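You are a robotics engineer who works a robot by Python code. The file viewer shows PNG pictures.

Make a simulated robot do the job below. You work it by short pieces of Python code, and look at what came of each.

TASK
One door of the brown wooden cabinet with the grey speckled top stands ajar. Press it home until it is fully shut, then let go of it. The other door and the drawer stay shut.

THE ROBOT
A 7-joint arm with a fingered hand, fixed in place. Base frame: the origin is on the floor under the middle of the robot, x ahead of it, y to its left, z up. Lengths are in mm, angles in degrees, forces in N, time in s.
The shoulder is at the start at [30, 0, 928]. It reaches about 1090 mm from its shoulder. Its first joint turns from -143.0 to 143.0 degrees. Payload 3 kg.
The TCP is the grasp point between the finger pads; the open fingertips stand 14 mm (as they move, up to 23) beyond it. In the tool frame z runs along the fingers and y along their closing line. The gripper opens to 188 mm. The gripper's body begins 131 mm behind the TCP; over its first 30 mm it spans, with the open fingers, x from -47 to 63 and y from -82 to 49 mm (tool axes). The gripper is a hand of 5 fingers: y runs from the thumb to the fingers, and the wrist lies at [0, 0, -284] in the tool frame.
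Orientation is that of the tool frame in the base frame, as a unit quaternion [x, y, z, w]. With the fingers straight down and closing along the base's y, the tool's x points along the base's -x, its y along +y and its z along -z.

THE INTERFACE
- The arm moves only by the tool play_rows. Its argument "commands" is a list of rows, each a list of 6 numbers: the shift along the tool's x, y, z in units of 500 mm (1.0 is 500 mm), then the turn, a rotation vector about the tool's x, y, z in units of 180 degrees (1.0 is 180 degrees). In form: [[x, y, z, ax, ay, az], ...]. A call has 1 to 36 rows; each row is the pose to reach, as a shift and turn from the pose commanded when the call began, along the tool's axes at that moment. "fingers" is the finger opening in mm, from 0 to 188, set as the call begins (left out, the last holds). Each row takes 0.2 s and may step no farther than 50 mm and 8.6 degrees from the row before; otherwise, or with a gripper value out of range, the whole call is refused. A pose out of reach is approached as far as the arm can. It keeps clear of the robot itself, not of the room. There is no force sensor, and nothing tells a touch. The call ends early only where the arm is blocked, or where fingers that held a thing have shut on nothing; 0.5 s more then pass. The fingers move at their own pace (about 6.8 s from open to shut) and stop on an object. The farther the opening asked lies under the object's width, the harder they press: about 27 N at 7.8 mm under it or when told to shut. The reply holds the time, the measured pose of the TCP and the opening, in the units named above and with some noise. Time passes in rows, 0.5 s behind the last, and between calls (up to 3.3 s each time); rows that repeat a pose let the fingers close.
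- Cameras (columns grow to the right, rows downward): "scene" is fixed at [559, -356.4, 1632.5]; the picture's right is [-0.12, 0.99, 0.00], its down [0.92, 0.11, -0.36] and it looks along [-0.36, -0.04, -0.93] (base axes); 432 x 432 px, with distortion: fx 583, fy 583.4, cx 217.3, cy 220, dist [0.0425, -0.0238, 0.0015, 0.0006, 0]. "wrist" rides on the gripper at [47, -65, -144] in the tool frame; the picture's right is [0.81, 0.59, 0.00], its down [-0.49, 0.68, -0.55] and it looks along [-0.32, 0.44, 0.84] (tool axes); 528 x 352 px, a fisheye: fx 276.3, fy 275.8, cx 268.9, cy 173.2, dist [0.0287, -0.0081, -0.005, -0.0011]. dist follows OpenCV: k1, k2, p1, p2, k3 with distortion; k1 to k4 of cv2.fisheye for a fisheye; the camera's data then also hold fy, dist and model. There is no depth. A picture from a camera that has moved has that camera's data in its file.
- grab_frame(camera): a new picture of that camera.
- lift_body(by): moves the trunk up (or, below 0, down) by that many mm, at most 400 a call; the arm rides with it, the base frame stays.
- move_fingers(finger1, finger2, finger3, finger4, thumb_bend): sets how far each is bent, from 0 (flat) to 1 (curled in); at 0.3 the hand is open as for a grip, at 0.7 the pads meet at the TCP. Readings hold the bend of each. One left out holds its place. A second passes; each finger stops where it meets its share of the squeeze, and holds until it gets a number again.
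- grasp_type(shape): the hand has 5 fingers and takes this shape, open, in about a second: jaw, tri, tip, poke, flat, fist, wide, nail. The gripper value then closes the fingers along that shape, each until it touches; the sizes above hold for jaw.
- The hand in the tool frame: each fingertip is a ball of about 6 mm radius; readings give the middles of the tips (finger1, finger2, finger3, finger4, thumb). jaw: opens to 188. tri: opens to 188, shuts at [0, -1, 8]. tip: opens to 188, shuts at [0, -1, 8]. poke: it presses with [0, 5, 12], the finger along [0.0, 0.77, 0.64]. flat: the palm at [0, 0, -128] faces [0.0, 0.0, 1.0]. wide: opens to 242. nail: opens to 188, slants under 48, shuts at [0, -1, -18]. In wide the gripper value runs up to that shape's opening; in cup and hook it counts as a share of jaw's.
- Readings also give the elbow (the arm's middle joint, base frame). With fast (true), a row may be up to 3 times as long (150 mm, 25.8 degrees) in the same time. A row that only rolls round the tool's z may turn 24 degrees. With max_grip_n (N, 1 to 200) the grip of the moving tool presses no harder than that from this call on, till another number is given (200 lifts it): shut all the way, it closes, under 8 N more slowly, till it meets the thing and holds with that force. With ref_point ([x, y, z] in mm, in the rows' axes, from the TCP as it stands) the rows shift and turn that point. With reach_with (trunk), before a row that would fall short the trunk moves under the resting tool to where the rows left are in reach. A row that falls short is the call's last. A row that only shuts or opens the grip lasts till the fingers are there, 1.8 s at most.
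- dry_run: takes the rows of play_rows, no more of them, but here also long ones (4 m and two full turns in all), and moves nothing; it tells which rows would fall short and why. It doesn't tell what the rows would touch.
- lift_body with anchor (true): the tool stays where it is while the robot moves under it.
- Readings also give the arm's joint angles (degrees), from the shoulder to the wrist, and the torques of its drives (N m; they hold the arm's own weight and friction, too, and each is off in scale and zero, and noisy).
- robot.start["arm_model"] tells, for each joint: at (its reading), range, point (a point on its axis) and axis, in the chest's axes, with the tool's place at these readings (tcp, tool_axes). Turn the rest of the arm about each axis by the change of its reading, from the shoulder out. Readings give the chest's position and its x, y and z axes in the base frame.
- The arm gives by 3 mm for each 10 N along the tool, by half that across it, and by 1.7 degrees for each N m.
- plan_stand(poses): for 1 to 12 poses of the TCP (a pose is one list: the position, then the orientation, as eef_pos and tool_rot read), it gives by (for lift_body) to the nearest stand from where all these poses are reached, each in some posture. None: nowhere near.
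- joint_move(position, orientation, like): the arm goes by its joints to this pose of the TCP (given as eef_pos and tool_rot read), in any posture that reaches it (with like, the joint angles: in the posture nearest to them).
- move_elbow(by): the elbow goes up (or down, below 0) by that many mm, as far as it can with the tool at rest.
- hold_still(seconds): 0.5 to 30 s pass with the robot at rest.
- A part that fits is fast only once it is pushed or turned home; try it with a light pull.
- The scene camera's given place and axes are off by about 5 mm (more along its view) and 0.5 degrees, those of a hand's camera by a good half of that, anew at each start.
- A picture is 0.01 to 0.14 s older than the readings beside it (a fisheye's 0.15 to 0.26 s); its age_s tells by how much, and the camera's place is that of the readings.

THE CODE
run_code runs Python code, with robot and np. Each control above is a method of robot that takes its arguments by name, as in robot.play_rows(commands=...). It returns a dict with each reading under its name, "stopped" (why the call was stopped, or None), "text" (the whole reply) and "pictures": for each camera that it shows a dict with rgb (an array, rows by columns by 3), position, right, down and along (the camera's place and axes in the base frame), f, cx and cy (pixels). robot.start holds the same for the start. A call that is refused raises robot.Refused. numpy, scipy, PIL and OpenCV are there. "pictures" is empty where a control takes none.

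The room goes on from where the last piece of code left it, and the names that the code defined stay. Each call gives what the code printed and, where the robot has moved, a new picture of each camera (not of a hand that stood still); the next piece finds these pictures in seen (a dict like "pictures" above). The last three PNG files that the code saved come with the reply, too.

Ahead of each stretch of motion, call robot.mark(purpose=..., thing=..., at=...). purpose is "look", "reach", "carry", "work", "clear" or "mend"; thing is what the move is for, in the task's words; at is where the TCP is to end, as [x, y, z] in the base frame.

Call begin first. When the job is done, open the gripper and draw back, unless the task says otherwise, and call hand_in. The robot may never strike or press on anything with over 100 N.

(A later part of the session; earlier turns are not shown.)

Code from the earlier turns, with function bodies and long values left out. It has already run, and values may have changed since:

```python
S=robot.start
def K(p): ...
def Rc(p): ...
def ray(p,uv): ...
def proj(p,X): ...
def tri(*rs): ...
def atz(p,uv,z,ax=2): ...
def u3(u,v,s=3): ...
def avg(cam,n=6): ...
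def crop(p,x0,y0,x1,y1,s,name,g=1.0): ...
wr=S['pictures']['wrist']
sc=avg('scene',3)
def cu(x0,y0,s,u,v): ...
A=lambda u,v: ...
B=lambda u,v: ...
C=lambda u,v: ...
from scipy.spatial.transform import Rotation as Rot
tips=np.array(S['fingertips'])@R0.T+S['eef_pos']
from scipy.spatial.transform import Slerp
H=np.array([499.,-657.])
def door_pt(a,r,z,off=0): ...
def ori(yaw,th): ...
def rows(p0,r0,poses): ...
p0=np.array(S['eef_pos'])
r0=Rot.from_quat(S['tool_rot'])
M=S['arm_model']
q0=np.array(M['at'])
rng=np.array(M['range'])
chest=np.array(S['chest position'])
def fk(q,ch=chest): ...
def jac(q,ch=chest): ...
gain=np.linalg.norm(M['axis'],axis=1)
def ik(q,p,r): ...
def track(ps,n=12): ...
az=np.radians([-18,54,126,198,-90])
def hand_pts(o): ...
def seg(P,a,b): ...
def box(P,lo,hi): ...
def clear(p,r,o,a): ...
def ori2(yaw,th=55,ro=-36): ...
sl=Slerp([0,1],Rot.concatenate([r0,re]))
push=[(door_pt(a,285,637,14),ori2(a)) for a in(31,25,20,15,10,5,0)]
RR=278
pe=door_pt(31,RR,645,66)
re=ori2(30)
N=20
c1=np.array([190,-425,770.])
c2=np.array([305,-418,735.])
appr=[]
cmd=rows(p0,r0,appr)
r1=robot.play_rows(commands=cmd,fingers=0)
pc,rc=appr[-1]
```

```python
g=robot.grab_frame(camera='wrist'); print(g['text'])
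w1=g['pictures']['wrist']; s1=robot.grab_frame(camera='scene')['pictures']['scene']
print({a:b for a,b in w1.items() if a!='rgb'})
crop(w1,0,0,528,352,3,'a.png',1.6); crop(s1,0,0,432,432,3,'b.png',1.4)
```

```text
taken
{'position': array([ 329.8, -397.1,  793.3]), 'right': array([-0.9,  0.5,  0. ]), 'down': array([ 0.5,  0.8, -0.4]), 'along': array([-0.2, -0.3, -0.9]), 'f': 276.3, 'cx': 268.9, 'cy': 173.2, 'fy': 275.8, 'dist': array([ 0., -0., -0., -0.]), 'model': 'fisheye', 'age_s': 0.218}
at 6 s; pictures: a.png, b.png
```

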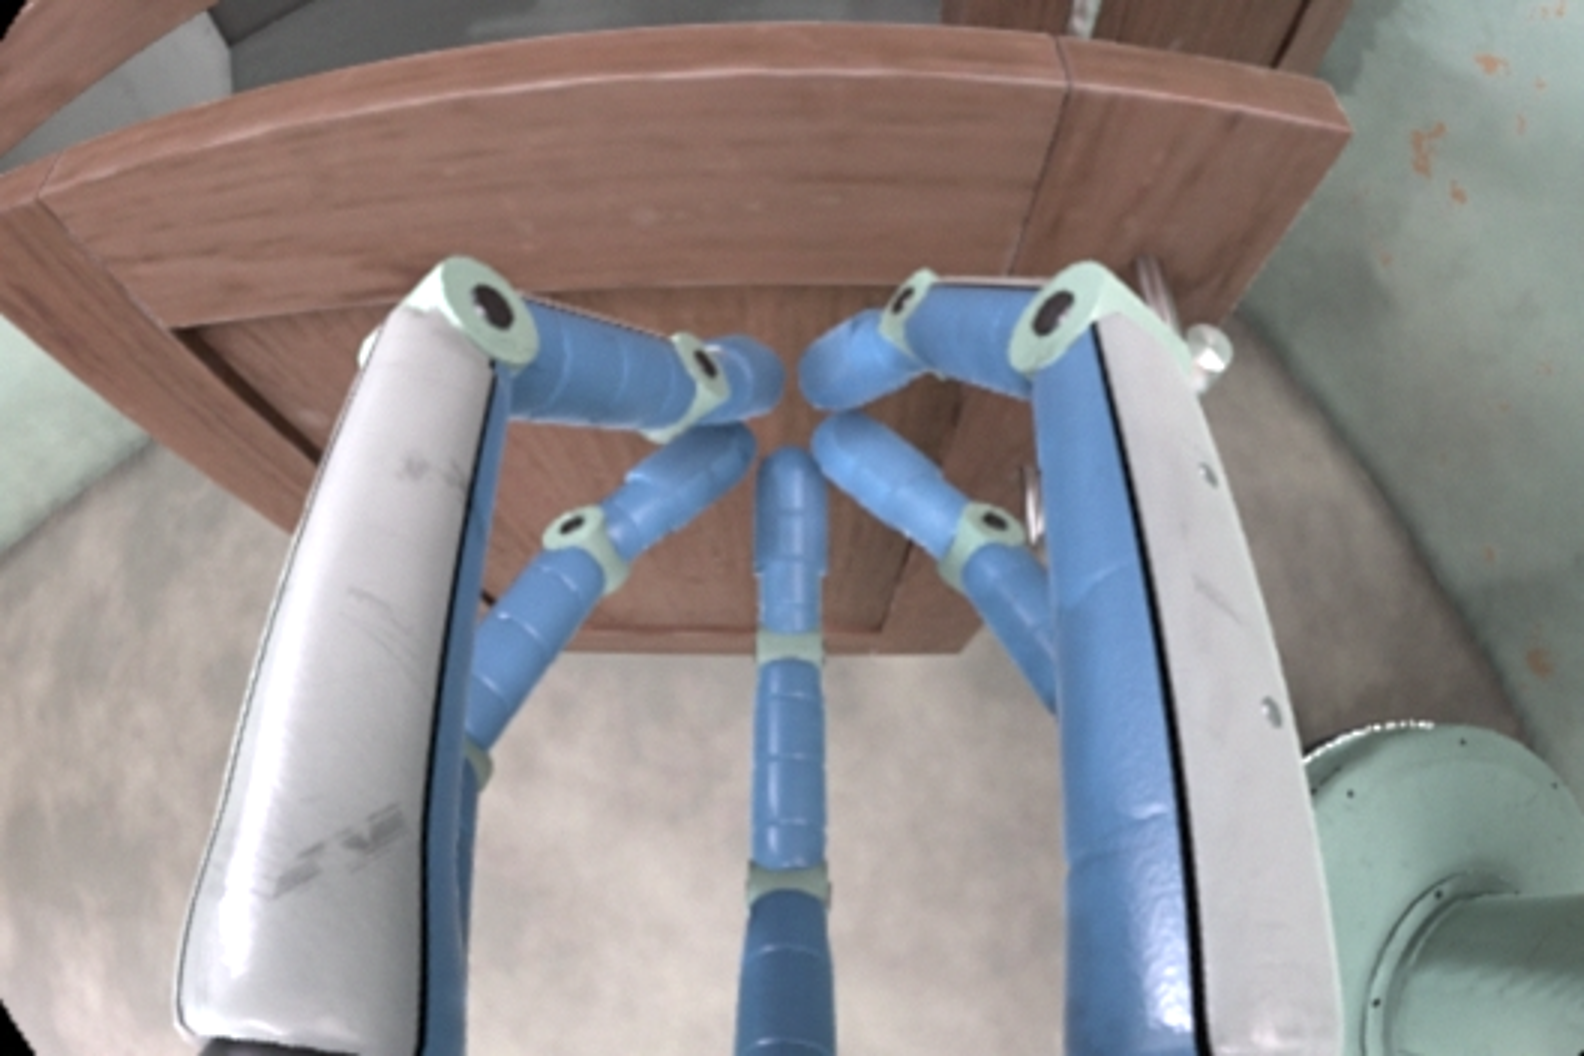

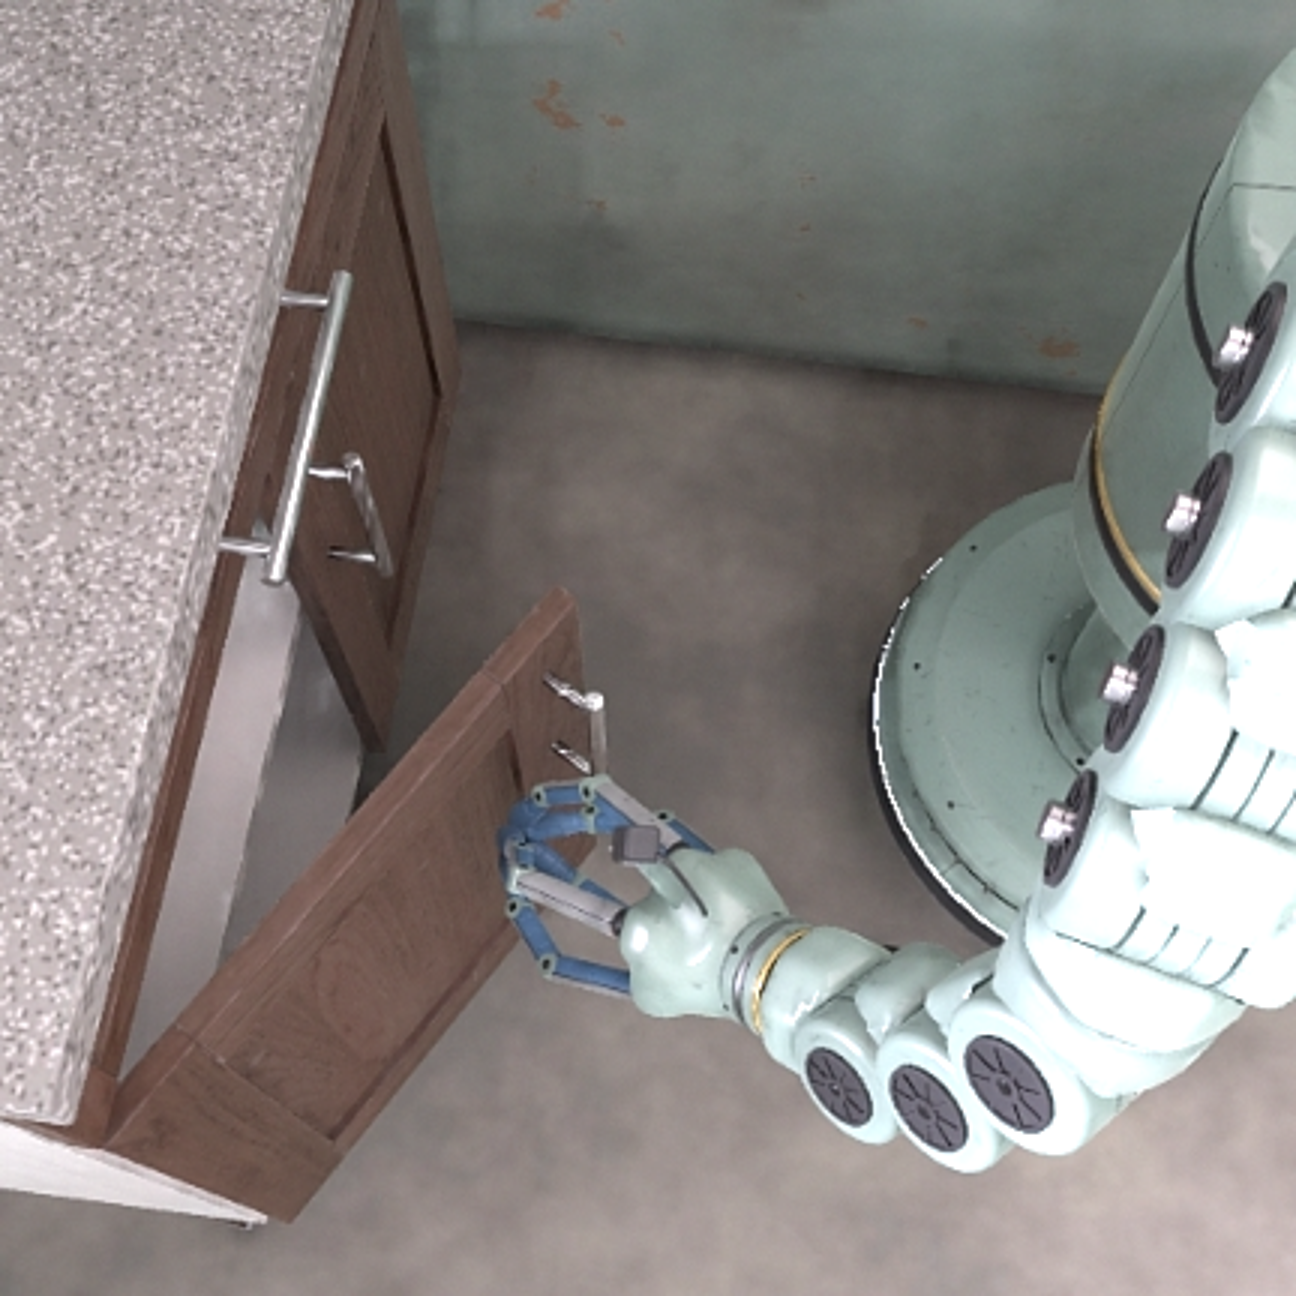

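```python
obs={'top outer':(A(620,205),(645,461),(1351,131)),'top inner':(A(555,145),(636,414),(1329,83)),'stile':(A(378,482),(439,484),(1069,88)),'stile in':(A(312,432),(428,438),(1056,36)),
'handle':(A(682,538),(593,513),(1208,350)),'bot':(A(690,1015),(749,172),(961,653)),'stile2':(B(652,372),None,(40,197)),'stile2 in':(B(585,315),None,(60,154)),'rail low2':(B(742,440),None,(170,329)),'rail low':(A(402,640),None,(1007,286))}
for n,(a,b,c) in obs.items():
    rs=[ray(sc,a),ray(w1,u3(*c))]
    print(n,'s+w1',tri(*rs)[0],round(tri(*rs)[1][0],1),*(('w0+w1',tri(rs[1],ray(wr,u3(*b))),'all',tri(*rs,ray(wr,u3(*b)))[0]) if b else ()))
from scipy.optimize import least_squares
def adj(p,x):
    q=dict(p); R=Rc(p); q['position']=p['position']+R@x[:3]; R2=R@Rot.from_rotvec(np.radians(x[3:6])).as_matrix()
    q['right'],q['down'],q['along']=R2.T; return q
def model(y):
    hx,hy,a,W,zt,zb,st,T,hr,ho,hz=y; ar=np.radians(a); u=np.array([-np.cos(ar),np.sin(ar)]); n=np.array([np.sin(ar),np.cos(ar)])
    f=lambda r,o,z:np.r_[np.array([hx,hy])+r*u+o*n,z]
    return {'top outer':f(W,0,zt),'top inner':f(W,-T,zt),'stile':f(W-st,0,zt),'stile in':f(W-st,-T,zt),'handle':f(hr,ho,hz),'bot':f(W,0,zb),'stile2':f(st,0,zt),'stile2 in':f(st,-T,zt),'rail low2':f(st,0,zt-st),'rail low':f(W-st,0,zt-st),'ht':f(0,0,zt),'hb':f(0,0,zb)}
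def res(x):
    m=model(x[12:]); s_,w0_,w1_=adj(sc,x[:6]),adj(wr,x[6:12]),adj(w1,x[6:12]); e=[]
    for n,(a,b,c) in obs.items():
        e+=list((proj(s_,m[n])[0]-a)/.6)+list((proj(w1_,m[n])[0]-u3(*c))/1.)
        if b: e+=list((proj(w0_,m[n])[0]-u3(*b))/1.)
    e+=list((proj(s_,m['ht'])[0]-B(345,728))/.8)+list((proj(s_,m['hb'])[0]-B(968,980))/.6)
    for i,uv in((1,(726,371)),(2,(701,556)),(3,(488,591)),(4,(395,423))): e+=list((proj(s_,tips[i])[0]-u3(*uv))/.8)
    for i,uv in((2,(794,765)),(3,(389,555))): e+=list((proj(w0_,tips[i])[0]-u3(*uv))/1.5)
    return np.r_[e,x[:3]/5,x[3:6]/.5,x[6:9]/3,x[9:12]/.3]
sol=least_squares(res,np.r_[np.zeros(12),499,-657,31,400,680,135,68,18,362,42,642]); X=sol.x
print(X[:12]); print(X[12:]); print(np.abs(sol.fun).max(),sol.cost)
s_=adj(sc,X[:6]); zt,zb=X[16],X[17]
for n,uv,z in[('other door bot',C(412,1083),zb),('other bot far',C(562,320),zb),('drawer low edge',B(515,0),zt+3),('drawer low edge',C(15,1190),zt+3),('drawer low edge',C(147,630),zt+3),('other handle',C(345,500),X[22])]: print(n,atz(s_,uv,z))
print('drawer handle',tri(ray(s_,C(187,740)),ray(adj(wr,X[6:12]),u3(30,262))))
```

```text
top outer s+w1 [ 163.8 -450.4  693.8] 0.2 w0+w1 (array([ 152.2, -456.3,  686.2]), [np.float64(1.9), np.float64(1.9)]) all [ 155.7 -454.1  684.4]
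top inner s+w1 [ 154.  -463.7  693.8] 0.7 w0+w1 (array([ 143.4, -470.2,  687.2]), [np.float64(1.6), np.float64(1.6)]) all [ 146.6 -467.7  685.5]
stile s+w1 [ 219.5 -484.8  691.8] 0.3 w0+w1 (array([ 213. , -491.9,  685.4]), [np.float64(1.2), np.float64(1.2)]) all [ 215.  -489.4  684.7]
stile in s+w1 [ 212.9 -497.1  694.6] 0.3 w0+w1 (array([ 203.2, -506.2,  686.1]), [np.float64(0.2), np.float64(0.2)]) all [ 206.2 -503.   685. ]
handle s+w1 [ 211.8 -433.9  660. ] 0.1 w0+w1 (array([ 202.1, -439.4,  647.8]), [np.float64(2.2), np.float64(2.2)]) all [ 204.2 -437.7  646.5]
bot s+w1 [ 202.1 -442.6  316.8] 3.7 w0+w1 (array([ 154. , -458.8,  153.2]), [np.float64(1.9), np.float64(1.9)]) all [ 155.4 -457.5  143.9]
stile2 s+w1 [ 438.7 -615.6  690. ] 0.6
stile2 in s+w1 [ 431.3 -627.8  691.7] 0.5
rail low2 s+w1 [ 438.9 -617.4  619.6] 0.4
rail low s+w1 [ 226.  -482.3  633.2] 2.2
[-1.5  5.1  5.1  0.4  0.2 -0.7  2.7  3.6  7.5 -0.3  0.1  0.2]
[ 496.  -647.2   30.2  393.8  681.4  155.    69.    15.8  359.8   38.8
  644.9]
3.092555912591498 22.035795322485285
other door bot [  96.6 -646.7  155. ]
other bot far [-295.9 -647.4  155. ]
drawer low edge [ 380.9 -647.7  684.4]
drawer low edge [ 309.6 -646.3  684.4]
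drawer low edge [ 134.5 -647.2  684.4]
other handle [  63.6 -607.5  644.9]
drawer handle (array([ 199.6, -605.9,  759. ]), [np.float64(0.6), np.float64(0.6)])
at 6 s; pictures: none, as the robot has not moved
```

```python
H=np.array([496.,-647.5]); RR=274; ZC=641; OFF=15.5
pk=door_pt(30.2,RR,ZC,OFF)
ps=[(pc+(pk-pc)*s,ori2(30)) for s in(.15,.37,.6,.81,1)]
for a in list(np.linspace(28.2,6,11))+[4.2,3,2.3]: ps.append((door_pt(a,RR,ZC,OFF),ori2(a)))
cmd=rows(pc,rc,ps); d=robot.dry_run(commands=cmd)['text']; print(d)
assert d.startswith('every row')
robot.mark(purpose='work',thing='the ajar door of the brown wooden cabinet',at=[float(v) for v in ps[-1][0]])
r2=robot.play_rows(commands=cmd); print(r2['text'],r2['stopped']); pc,rc=ps[-1]; print(pc)
w2=avg('wrist',3); s2=avg('scene',3)
crop(w2,0,0,528,352,3,'a.png',1.6); crop(s2,0,0,432,432,3,'b.png',1.4)
```

```text
every row is in reach
fingertips at the last pose, as now bent (base frame): [[215.0, -633.0, 643.0], [214.0, -627.0, 633.0], [222.0, -624.0, 628.0], [232.0, -627.0, 633.0], [227.0, -632.0, 641.0]]
clock: 10.9
eef_pos: [222.3, -622.0, 640.4]
tool_rot: [-0.258, 0.849, -0.436, -0.152]
grip_width: 5.6
shape: jaw
bend: [0.69, 0.69, 0.7, 0.69, 0.69]
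fingertips: [[7.3, -3.6, 8.1], [5.0, 7.6, 7.1], [-4.8, 5.5, 6.7], [-8.4, -3.0, 7.4], [0.0, -6.9, 5.8]]
joint angles: [91.8, 27.1, -30.9, 21.1, 67.6, -14.6, 136.5]
joint torques: [0.43, -11.8, 0.85, -0.95, -0.2, -0.83, -0.02]
elbow: [220.6, -299.6, 1015.5]
joints allow a turn about the tool's z of: [40.0, -310.0]
trunk travel left (down, up): [-36.0, 454.0]
chest position: [-0.2, 0.4, 1012.2]
chest axes: [[1.0, 0.0, -0.0001], [0.0, 1.0, 0.0], [0.0001, 0.0, 1.0]] None
[ 222.8 -621.   641. ]
at 11 s; pictures: scene, wrist, a.png, b.png
```

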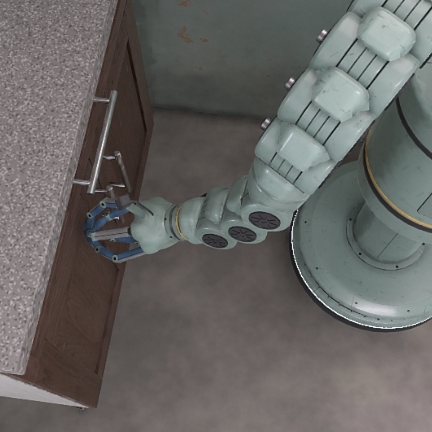

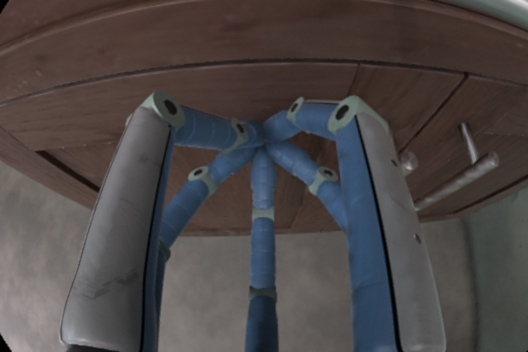

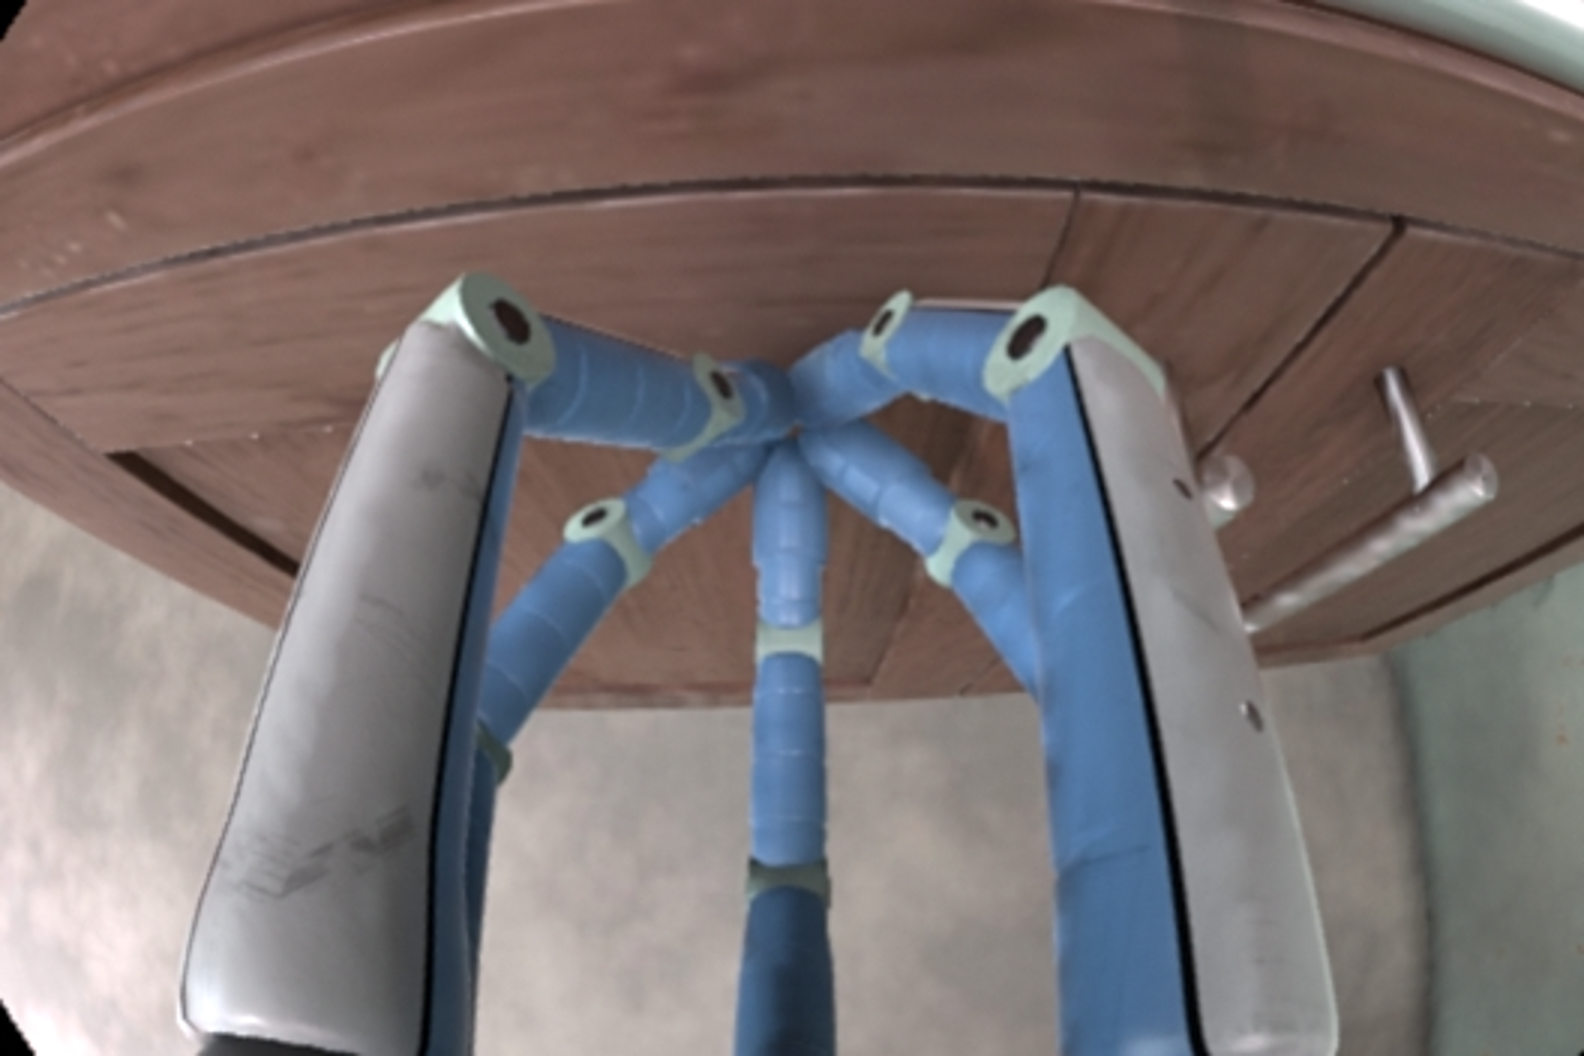

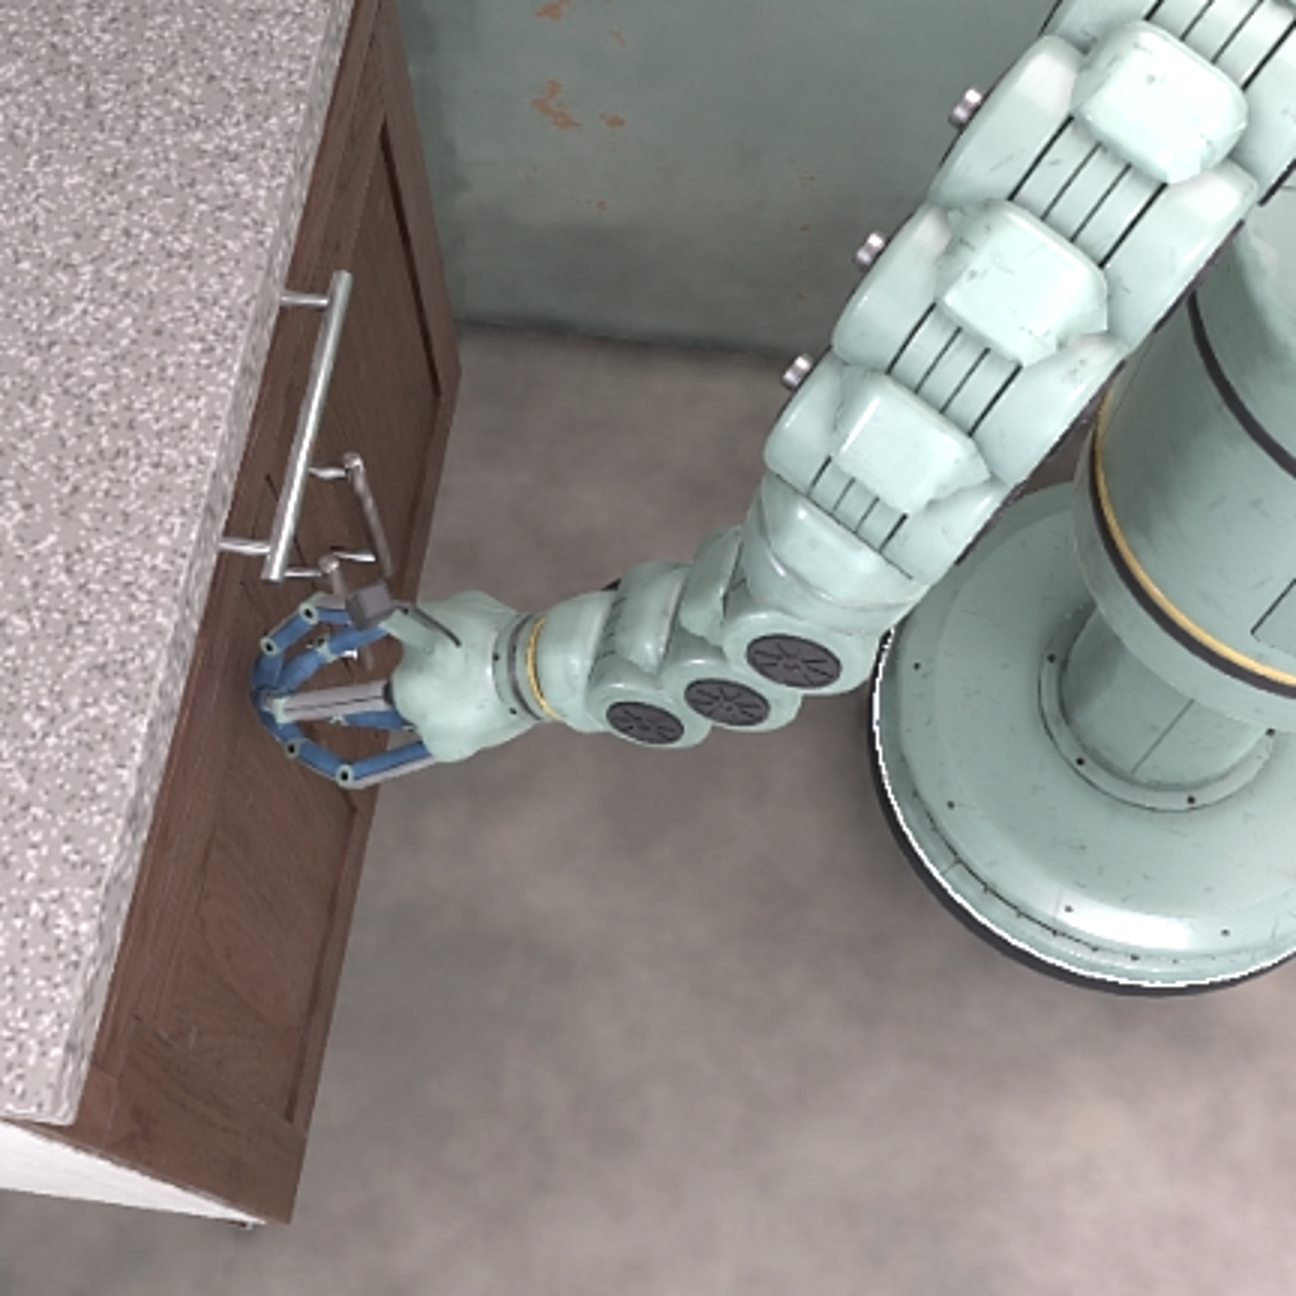

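```python
w2_=adj(w2,X[6:12])
crop(w2,420,40,528,180,9,'a.png',2.0); crop(s2,70,135,150,230,12,'b.png',1.7)
for n,uv in[('door corner',(1391,224)),('other corner',(1407,226)),('stile',(1078,191)),('other top',(1570,257)),('mid',(800,186)),('left',(10,315))]: print(n,atz(w2_,u3(*uv),zt))
print('handle',tri(ray(w2_,u3(1226,481)),ray(s_,u3(329,565))),atz(w2_,u3(1226,481),X[22]),atz(s_,u3(329,565),X[22]))
print('other handle',tri(ray(w2_,u3(1481,477)),ray(s_,u3(352,460))),atz(w2_,u3(1481,477),X[22]),atz(s_,u3(352,460),X[22]))
print(Rot.from_quat(r2['tool_rot']).apply(r2['fingertips'])+r2['eef_pos'])
```

```text
door corner [ 102.7 -646.6  681.4]
other corner [  98.1 -646.7  681.4]
stile [ 171.4 -647.2  681.4]
other top [  40.5 -646.9  681.4]
mid [ 218.7 -647.9  681.4]
left [ 399.2 -647.2  681.4]
handle (array([ 138.2, -607.1,  646.7]), [np.float64(0.1), np.float64(0.1)]) [ 137.2 -608.   644.9] [ 137.3 -607.5  644.9]
other handle (array([  63.8, -607.4,  644.9]), [np.float64(0.2), np.float64(0.2)]) [  63.7 -607.3  644.9] [  63.8 -607.6  644.9]
[[ 218.1 -632.6  641.7]
 [ 213.6 -625.6  633.7]
 [ 222.9 -623.3  630.6]
 [ 230.7 -627.   634.1]
 [ 226.  -630.1  641.6]]
at 11 s; pictures: a.png, b.png
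```

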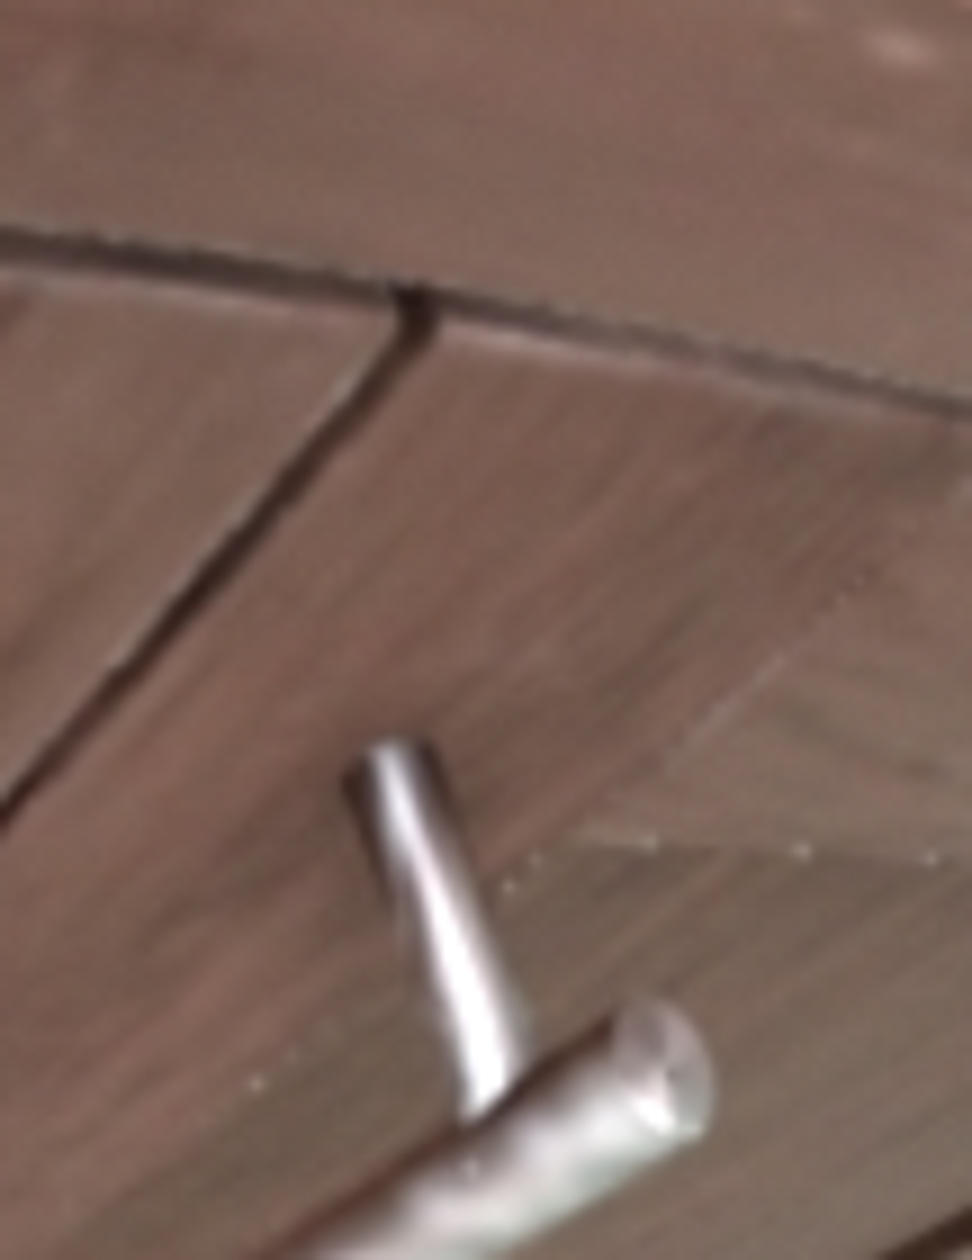

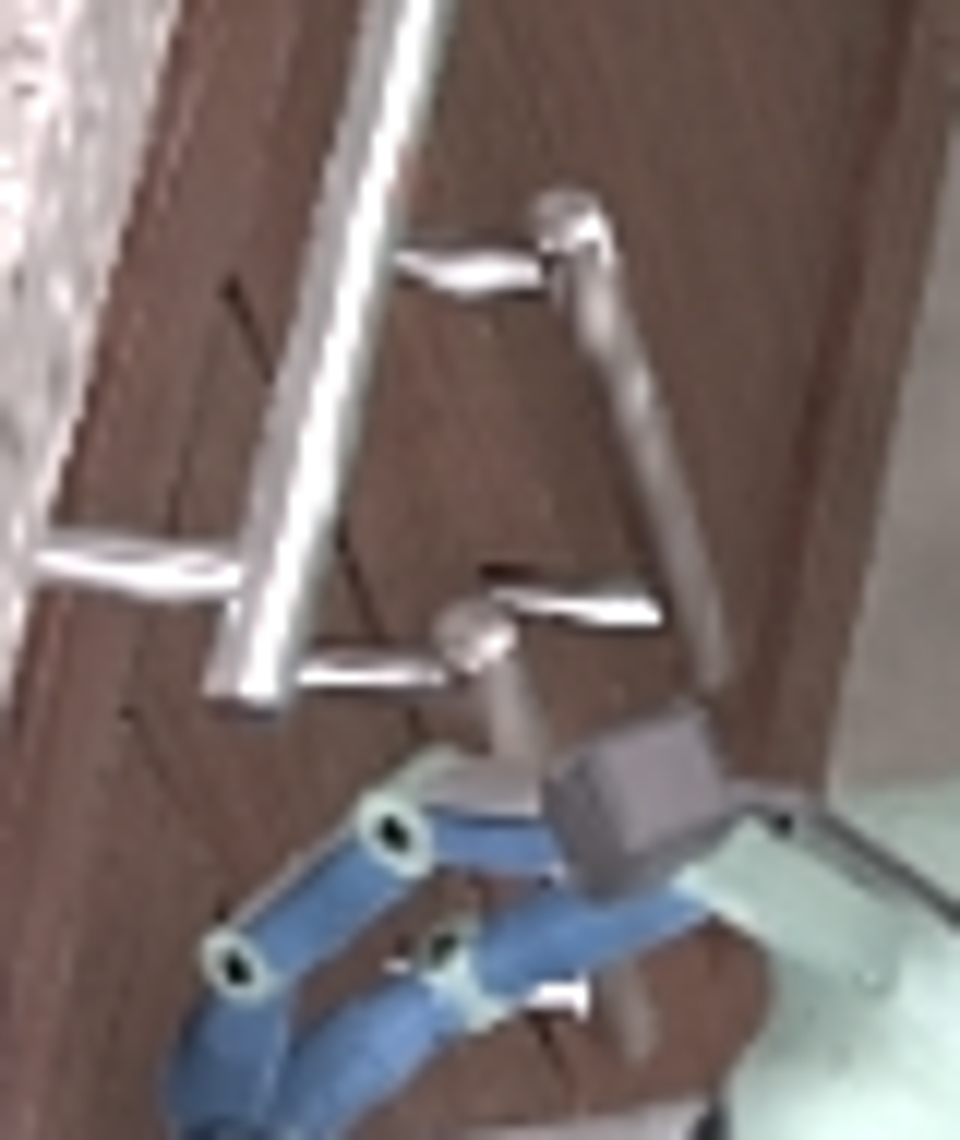

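```python
ps=[(door_pt(a,RR,ZC,OFF),ori2(max(a,0))) for a in(1.5,.7,.2,-.1)]
robot.mark(purpose='work',thing='the ajar door of the brown wooden cabinet',at=[float(v) for v in ps[-1][0]])
r3=robot.play_rows(commands=rows(pc,rc,ps)); print(r3['text'],r3['stopped']); pc,rc=ps[-1]; print(pc)
print(Rot.from_quat(r3['tool_rot']).apply(r3['fingertips'])+r3['eef_pos'])
w3=robot.grab_frame(camera='wrist')['pictures']['wrist']; crop(w3,0,0,528,352,3,'a.png',1.6)
```

```text
clock: 12.1
eef_pos: [221.0, -631.3, 640.7]
tool_rot: [-0.272, 0.845, -0.437, -0.145]
grip_width: 5.8
shape: jaw
bend: [0.69, 0.69, 0.7, 0.69, 0.69]
fingertips: [[6.4, -1.5, 7.5], [5.0, 7.6, 7.1], [-4.8, 5.5, 6.7], [-8.4, -3.0, 7.4], [0.0, -6.9, 5.8]]
joint angles: [94.4, 27.2, -31.1, 20.7, 63.8, -14.3, 135.9]
joint torques: [0.4, -15.51, 1.17, -6.41, -0.56, -2.55, -0.09]
elbow: [206.1, -309.2, 1018.9]
joints allow a turn about the tool's z of: [40.0, -310.0]
trunk travel left (down, up): [-36.0, 454.0]
chest position: [-0.3, 0.6, 1012.2]
chest axes: [[1.0, 0.0, 0.0], [0.0, 1.0, -0.0002], [0.0, 0.0002, 1.0]] None
[ 222.  -632.5  641. ]
[[ 216.6 -640.3  640.5]
 [ 212.4 -635.2  634. ]
 [ 221.6 -632.6  630.9]
 [ 229.5 -636.   634.4]
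 [ 225.  -639.3  641.9]]
at 12 s; pictures: scene, wrist, a.png
```

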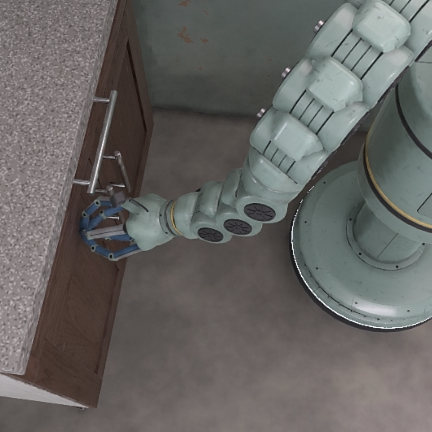

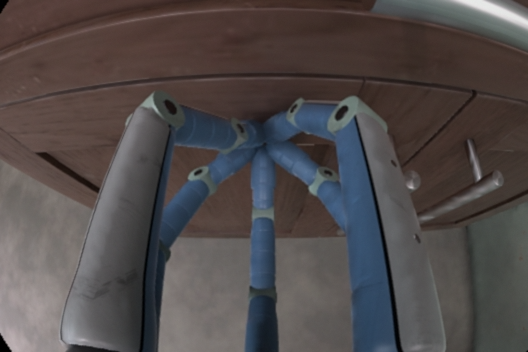

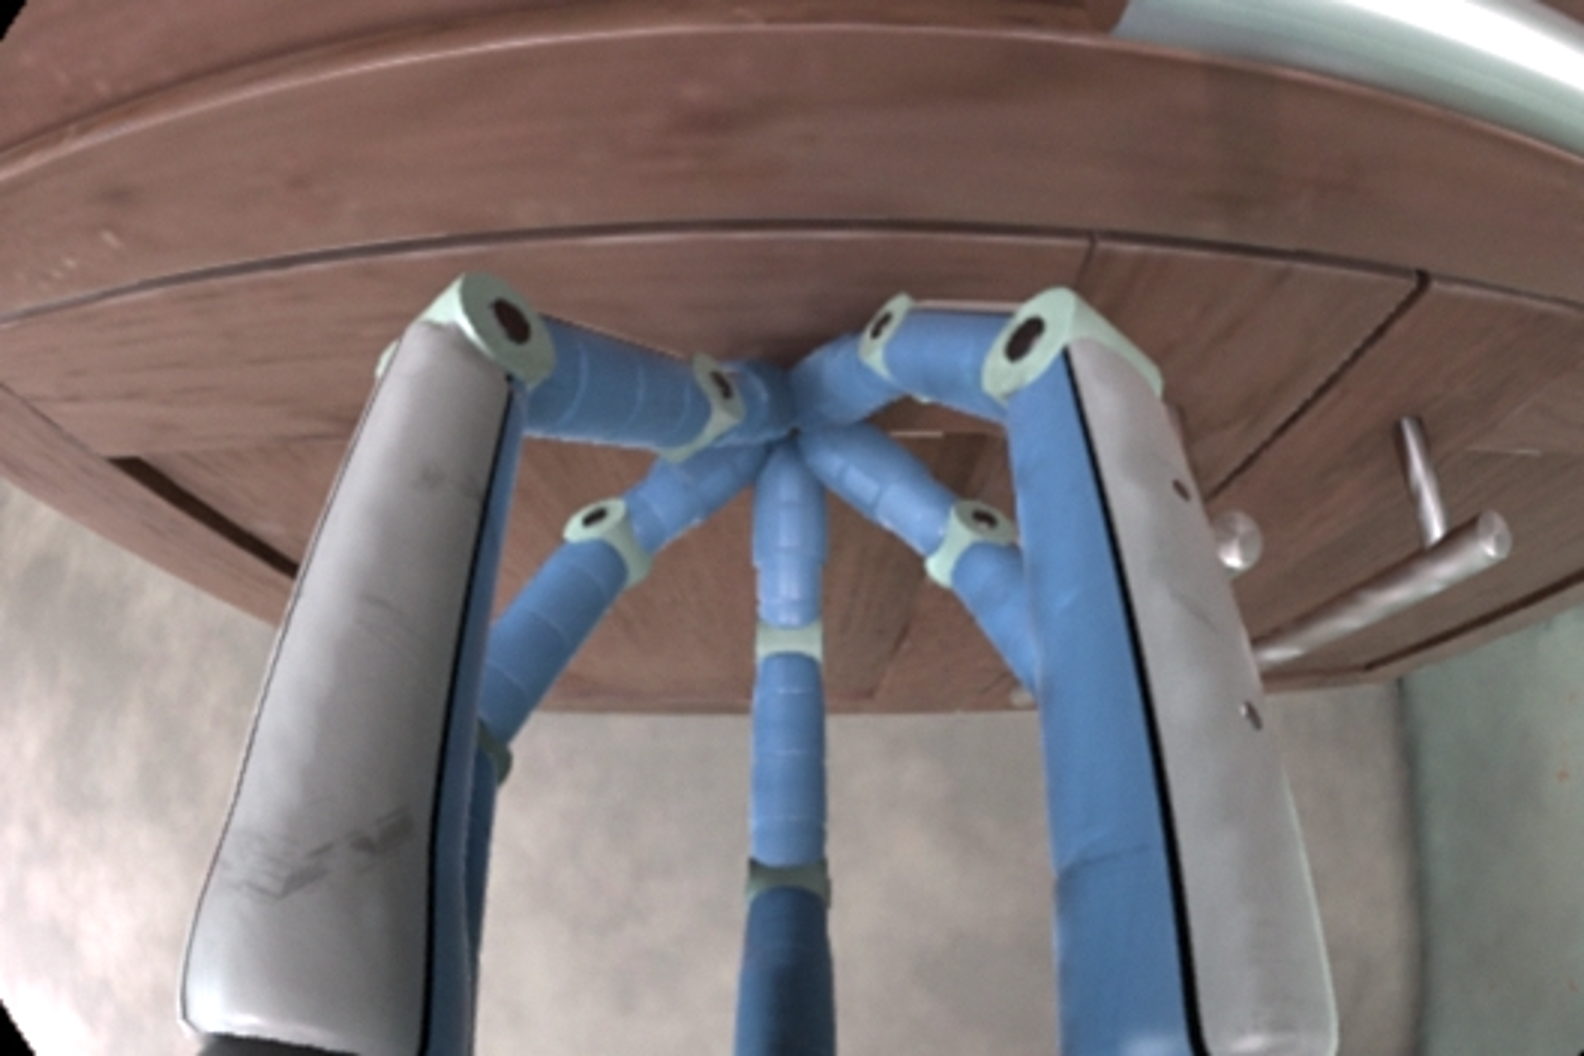

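```python
pe=pc+np.array([0,150,80.]); N=9
ps=[]
for i in range(1,N+1):
    t=i/N; s=t*t*(3-2*t)*.6+.4*t; ps.append((pc+(pe-pc)*s,rc))
print([clear(p,r,6+28*.2*(i+2),0) for i,(p,r) in enumerate(ps)],clear(pe,rc,188,0))
cmd=rows(pc,rc,ps); d=robot.dry_run(commands=cmd)['text']; print(d)
assert d.startswith('every row')
robot.mark(purpose='clear',thing='the door of the brown wooden cabinet',at=[float(v) for v in pe])
r4=robot.play_rows(commands=cmd,fingers=188); print(r4['text'],r4['stopped']); pc,rc=ps[-1]
```

```text
[array([ 1.3, 36.9, 36.2, 36.4]), array([14.3, 42. , 35.4, 50.2]), array([31.1, 48.9, 35. , 68.8]), array([50.2, 61. , 41.5, 89.6]), array([71.6, 73.8, 50.1, 93.4]), array([ 93.3,  89.6,  59.5, 101.1]), array([113. , 105.8,  70.2, 107.3]), array([128.8, 119.4,  78.5, 113. ]), array([139. , 128.3,  84.2, 117.2])] [144.  129.1  60.5  75.1]
every row is in reach
fingertips at the last pose, as now bent (base frame): [[217.0, -493.0, 721.0], [214.0, -487.0, 714.0], [222.0, -484.0, 710.0], [230.0, -488.0, 714.0], [226.0, -491.0, 722.0]]
clock: 14.4
eef_pos: [220.5, -482.1, 722.5]
tool_rot: [-0.275, 0.844, -0.438, -0.144]
grip_width: 187.6
shape: jaw
bend: [0.3, 0.3, 0.29, 0.3, 0.29]
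fingertips: [[95.9, -31.0, 8.0], [59.3, 81.6, 8.1], [-59.1, 82.4, 8.3], [-95.5, -30.6, 7.8], [1.1, -100.0, 7.1]]
joint angles: [45.5, 20.4, -11.1, 35.1, 45.9, -20.0, 173.7]
joint torques: [0.27, -11.67, -0.49, 1.07, 0.72, -0.85, -0.1]
elbow: [299.1, -197.4, 1092.6]
joints allow a turn about the tool's z of: [60.0, -360.0]
trunk travel left (down, up): [-36.0, 454.0]
chest position: [-0.2, 0.5, 1011.6]
chest axes: [[1.0, 0.0, -0.0001], [0.0, 1.0, -0.0001], [0.0001, 0.0001, 1.0]] None
at 14 s; pictures: scene, wrist
```

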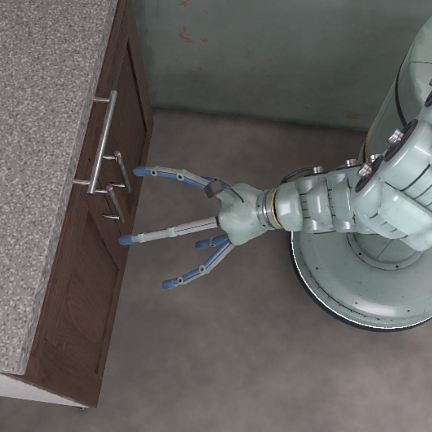

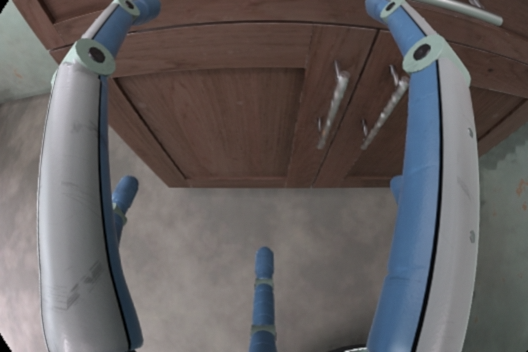

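```python
w4=avg('wrist',3); s4=avg('scene',3)
crop(w4,0,0,528,220,3,'a.png',1.7); crop(s4,70,135,150,230,12,'b.png',1.7); crop(s4,0,0,216,432,3,'c.png',1.5)
```

```text
at 14 s; pictures: a.png, b.png, c.png
```

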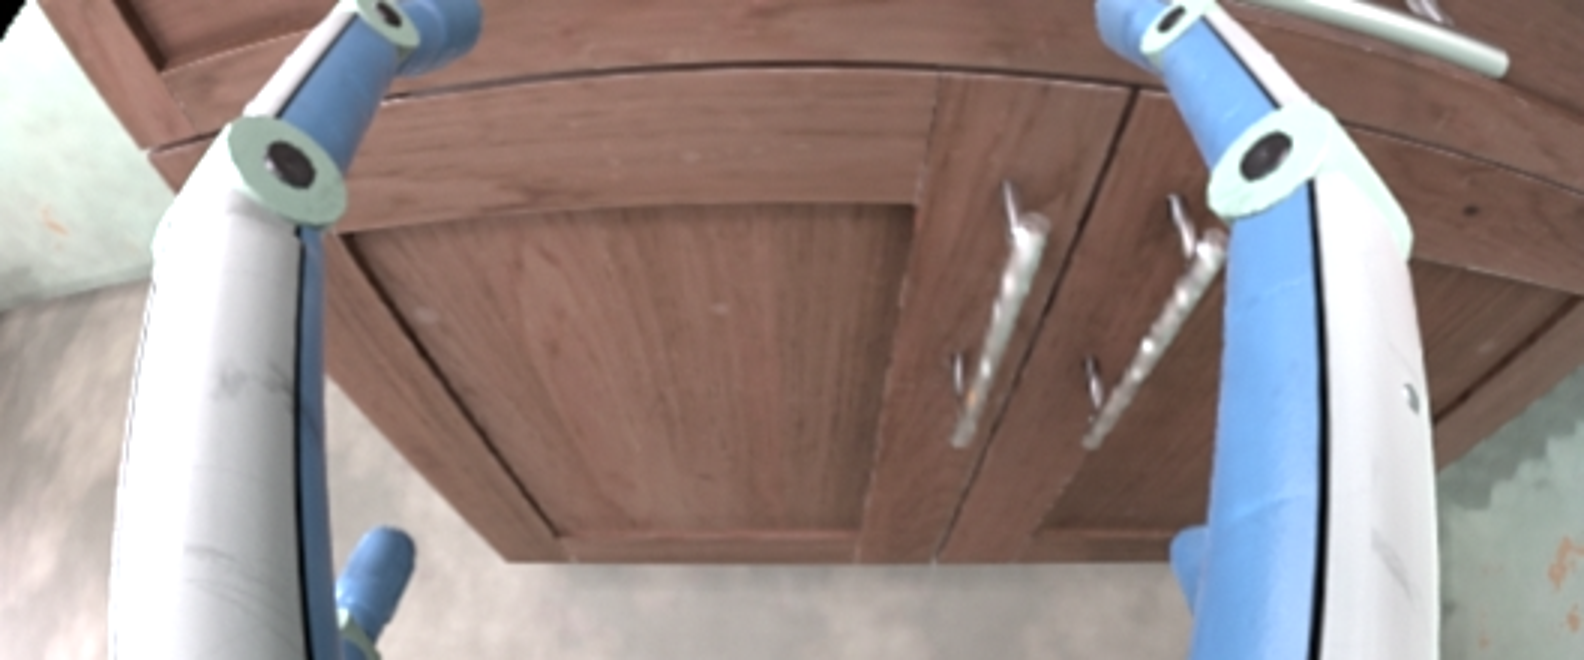

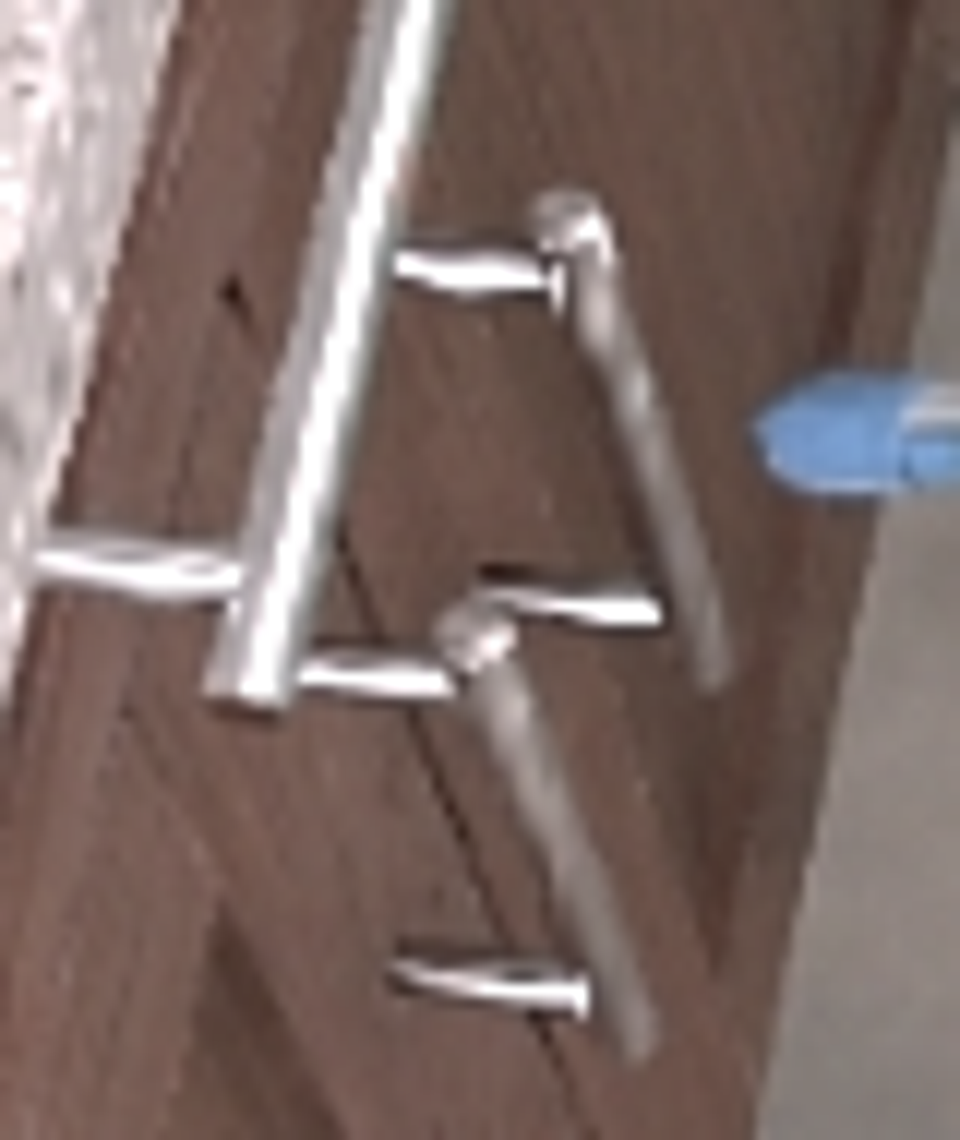

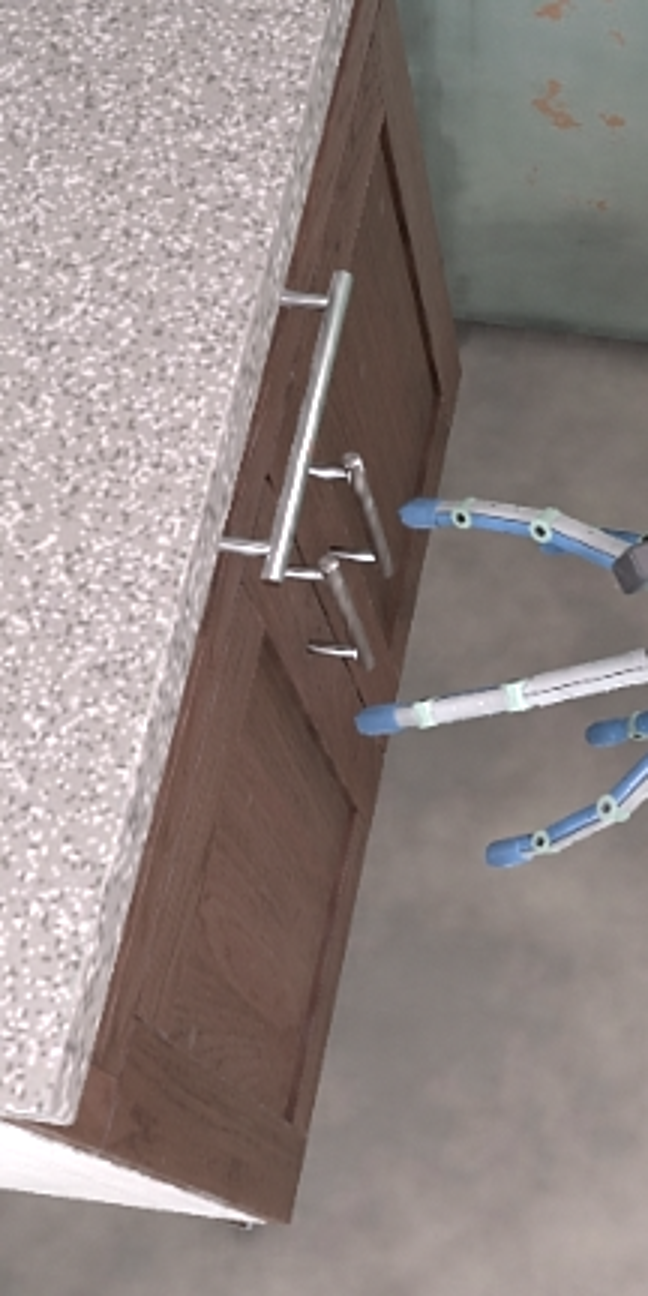

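Request:
hand_in()

```text
Handed in.
```

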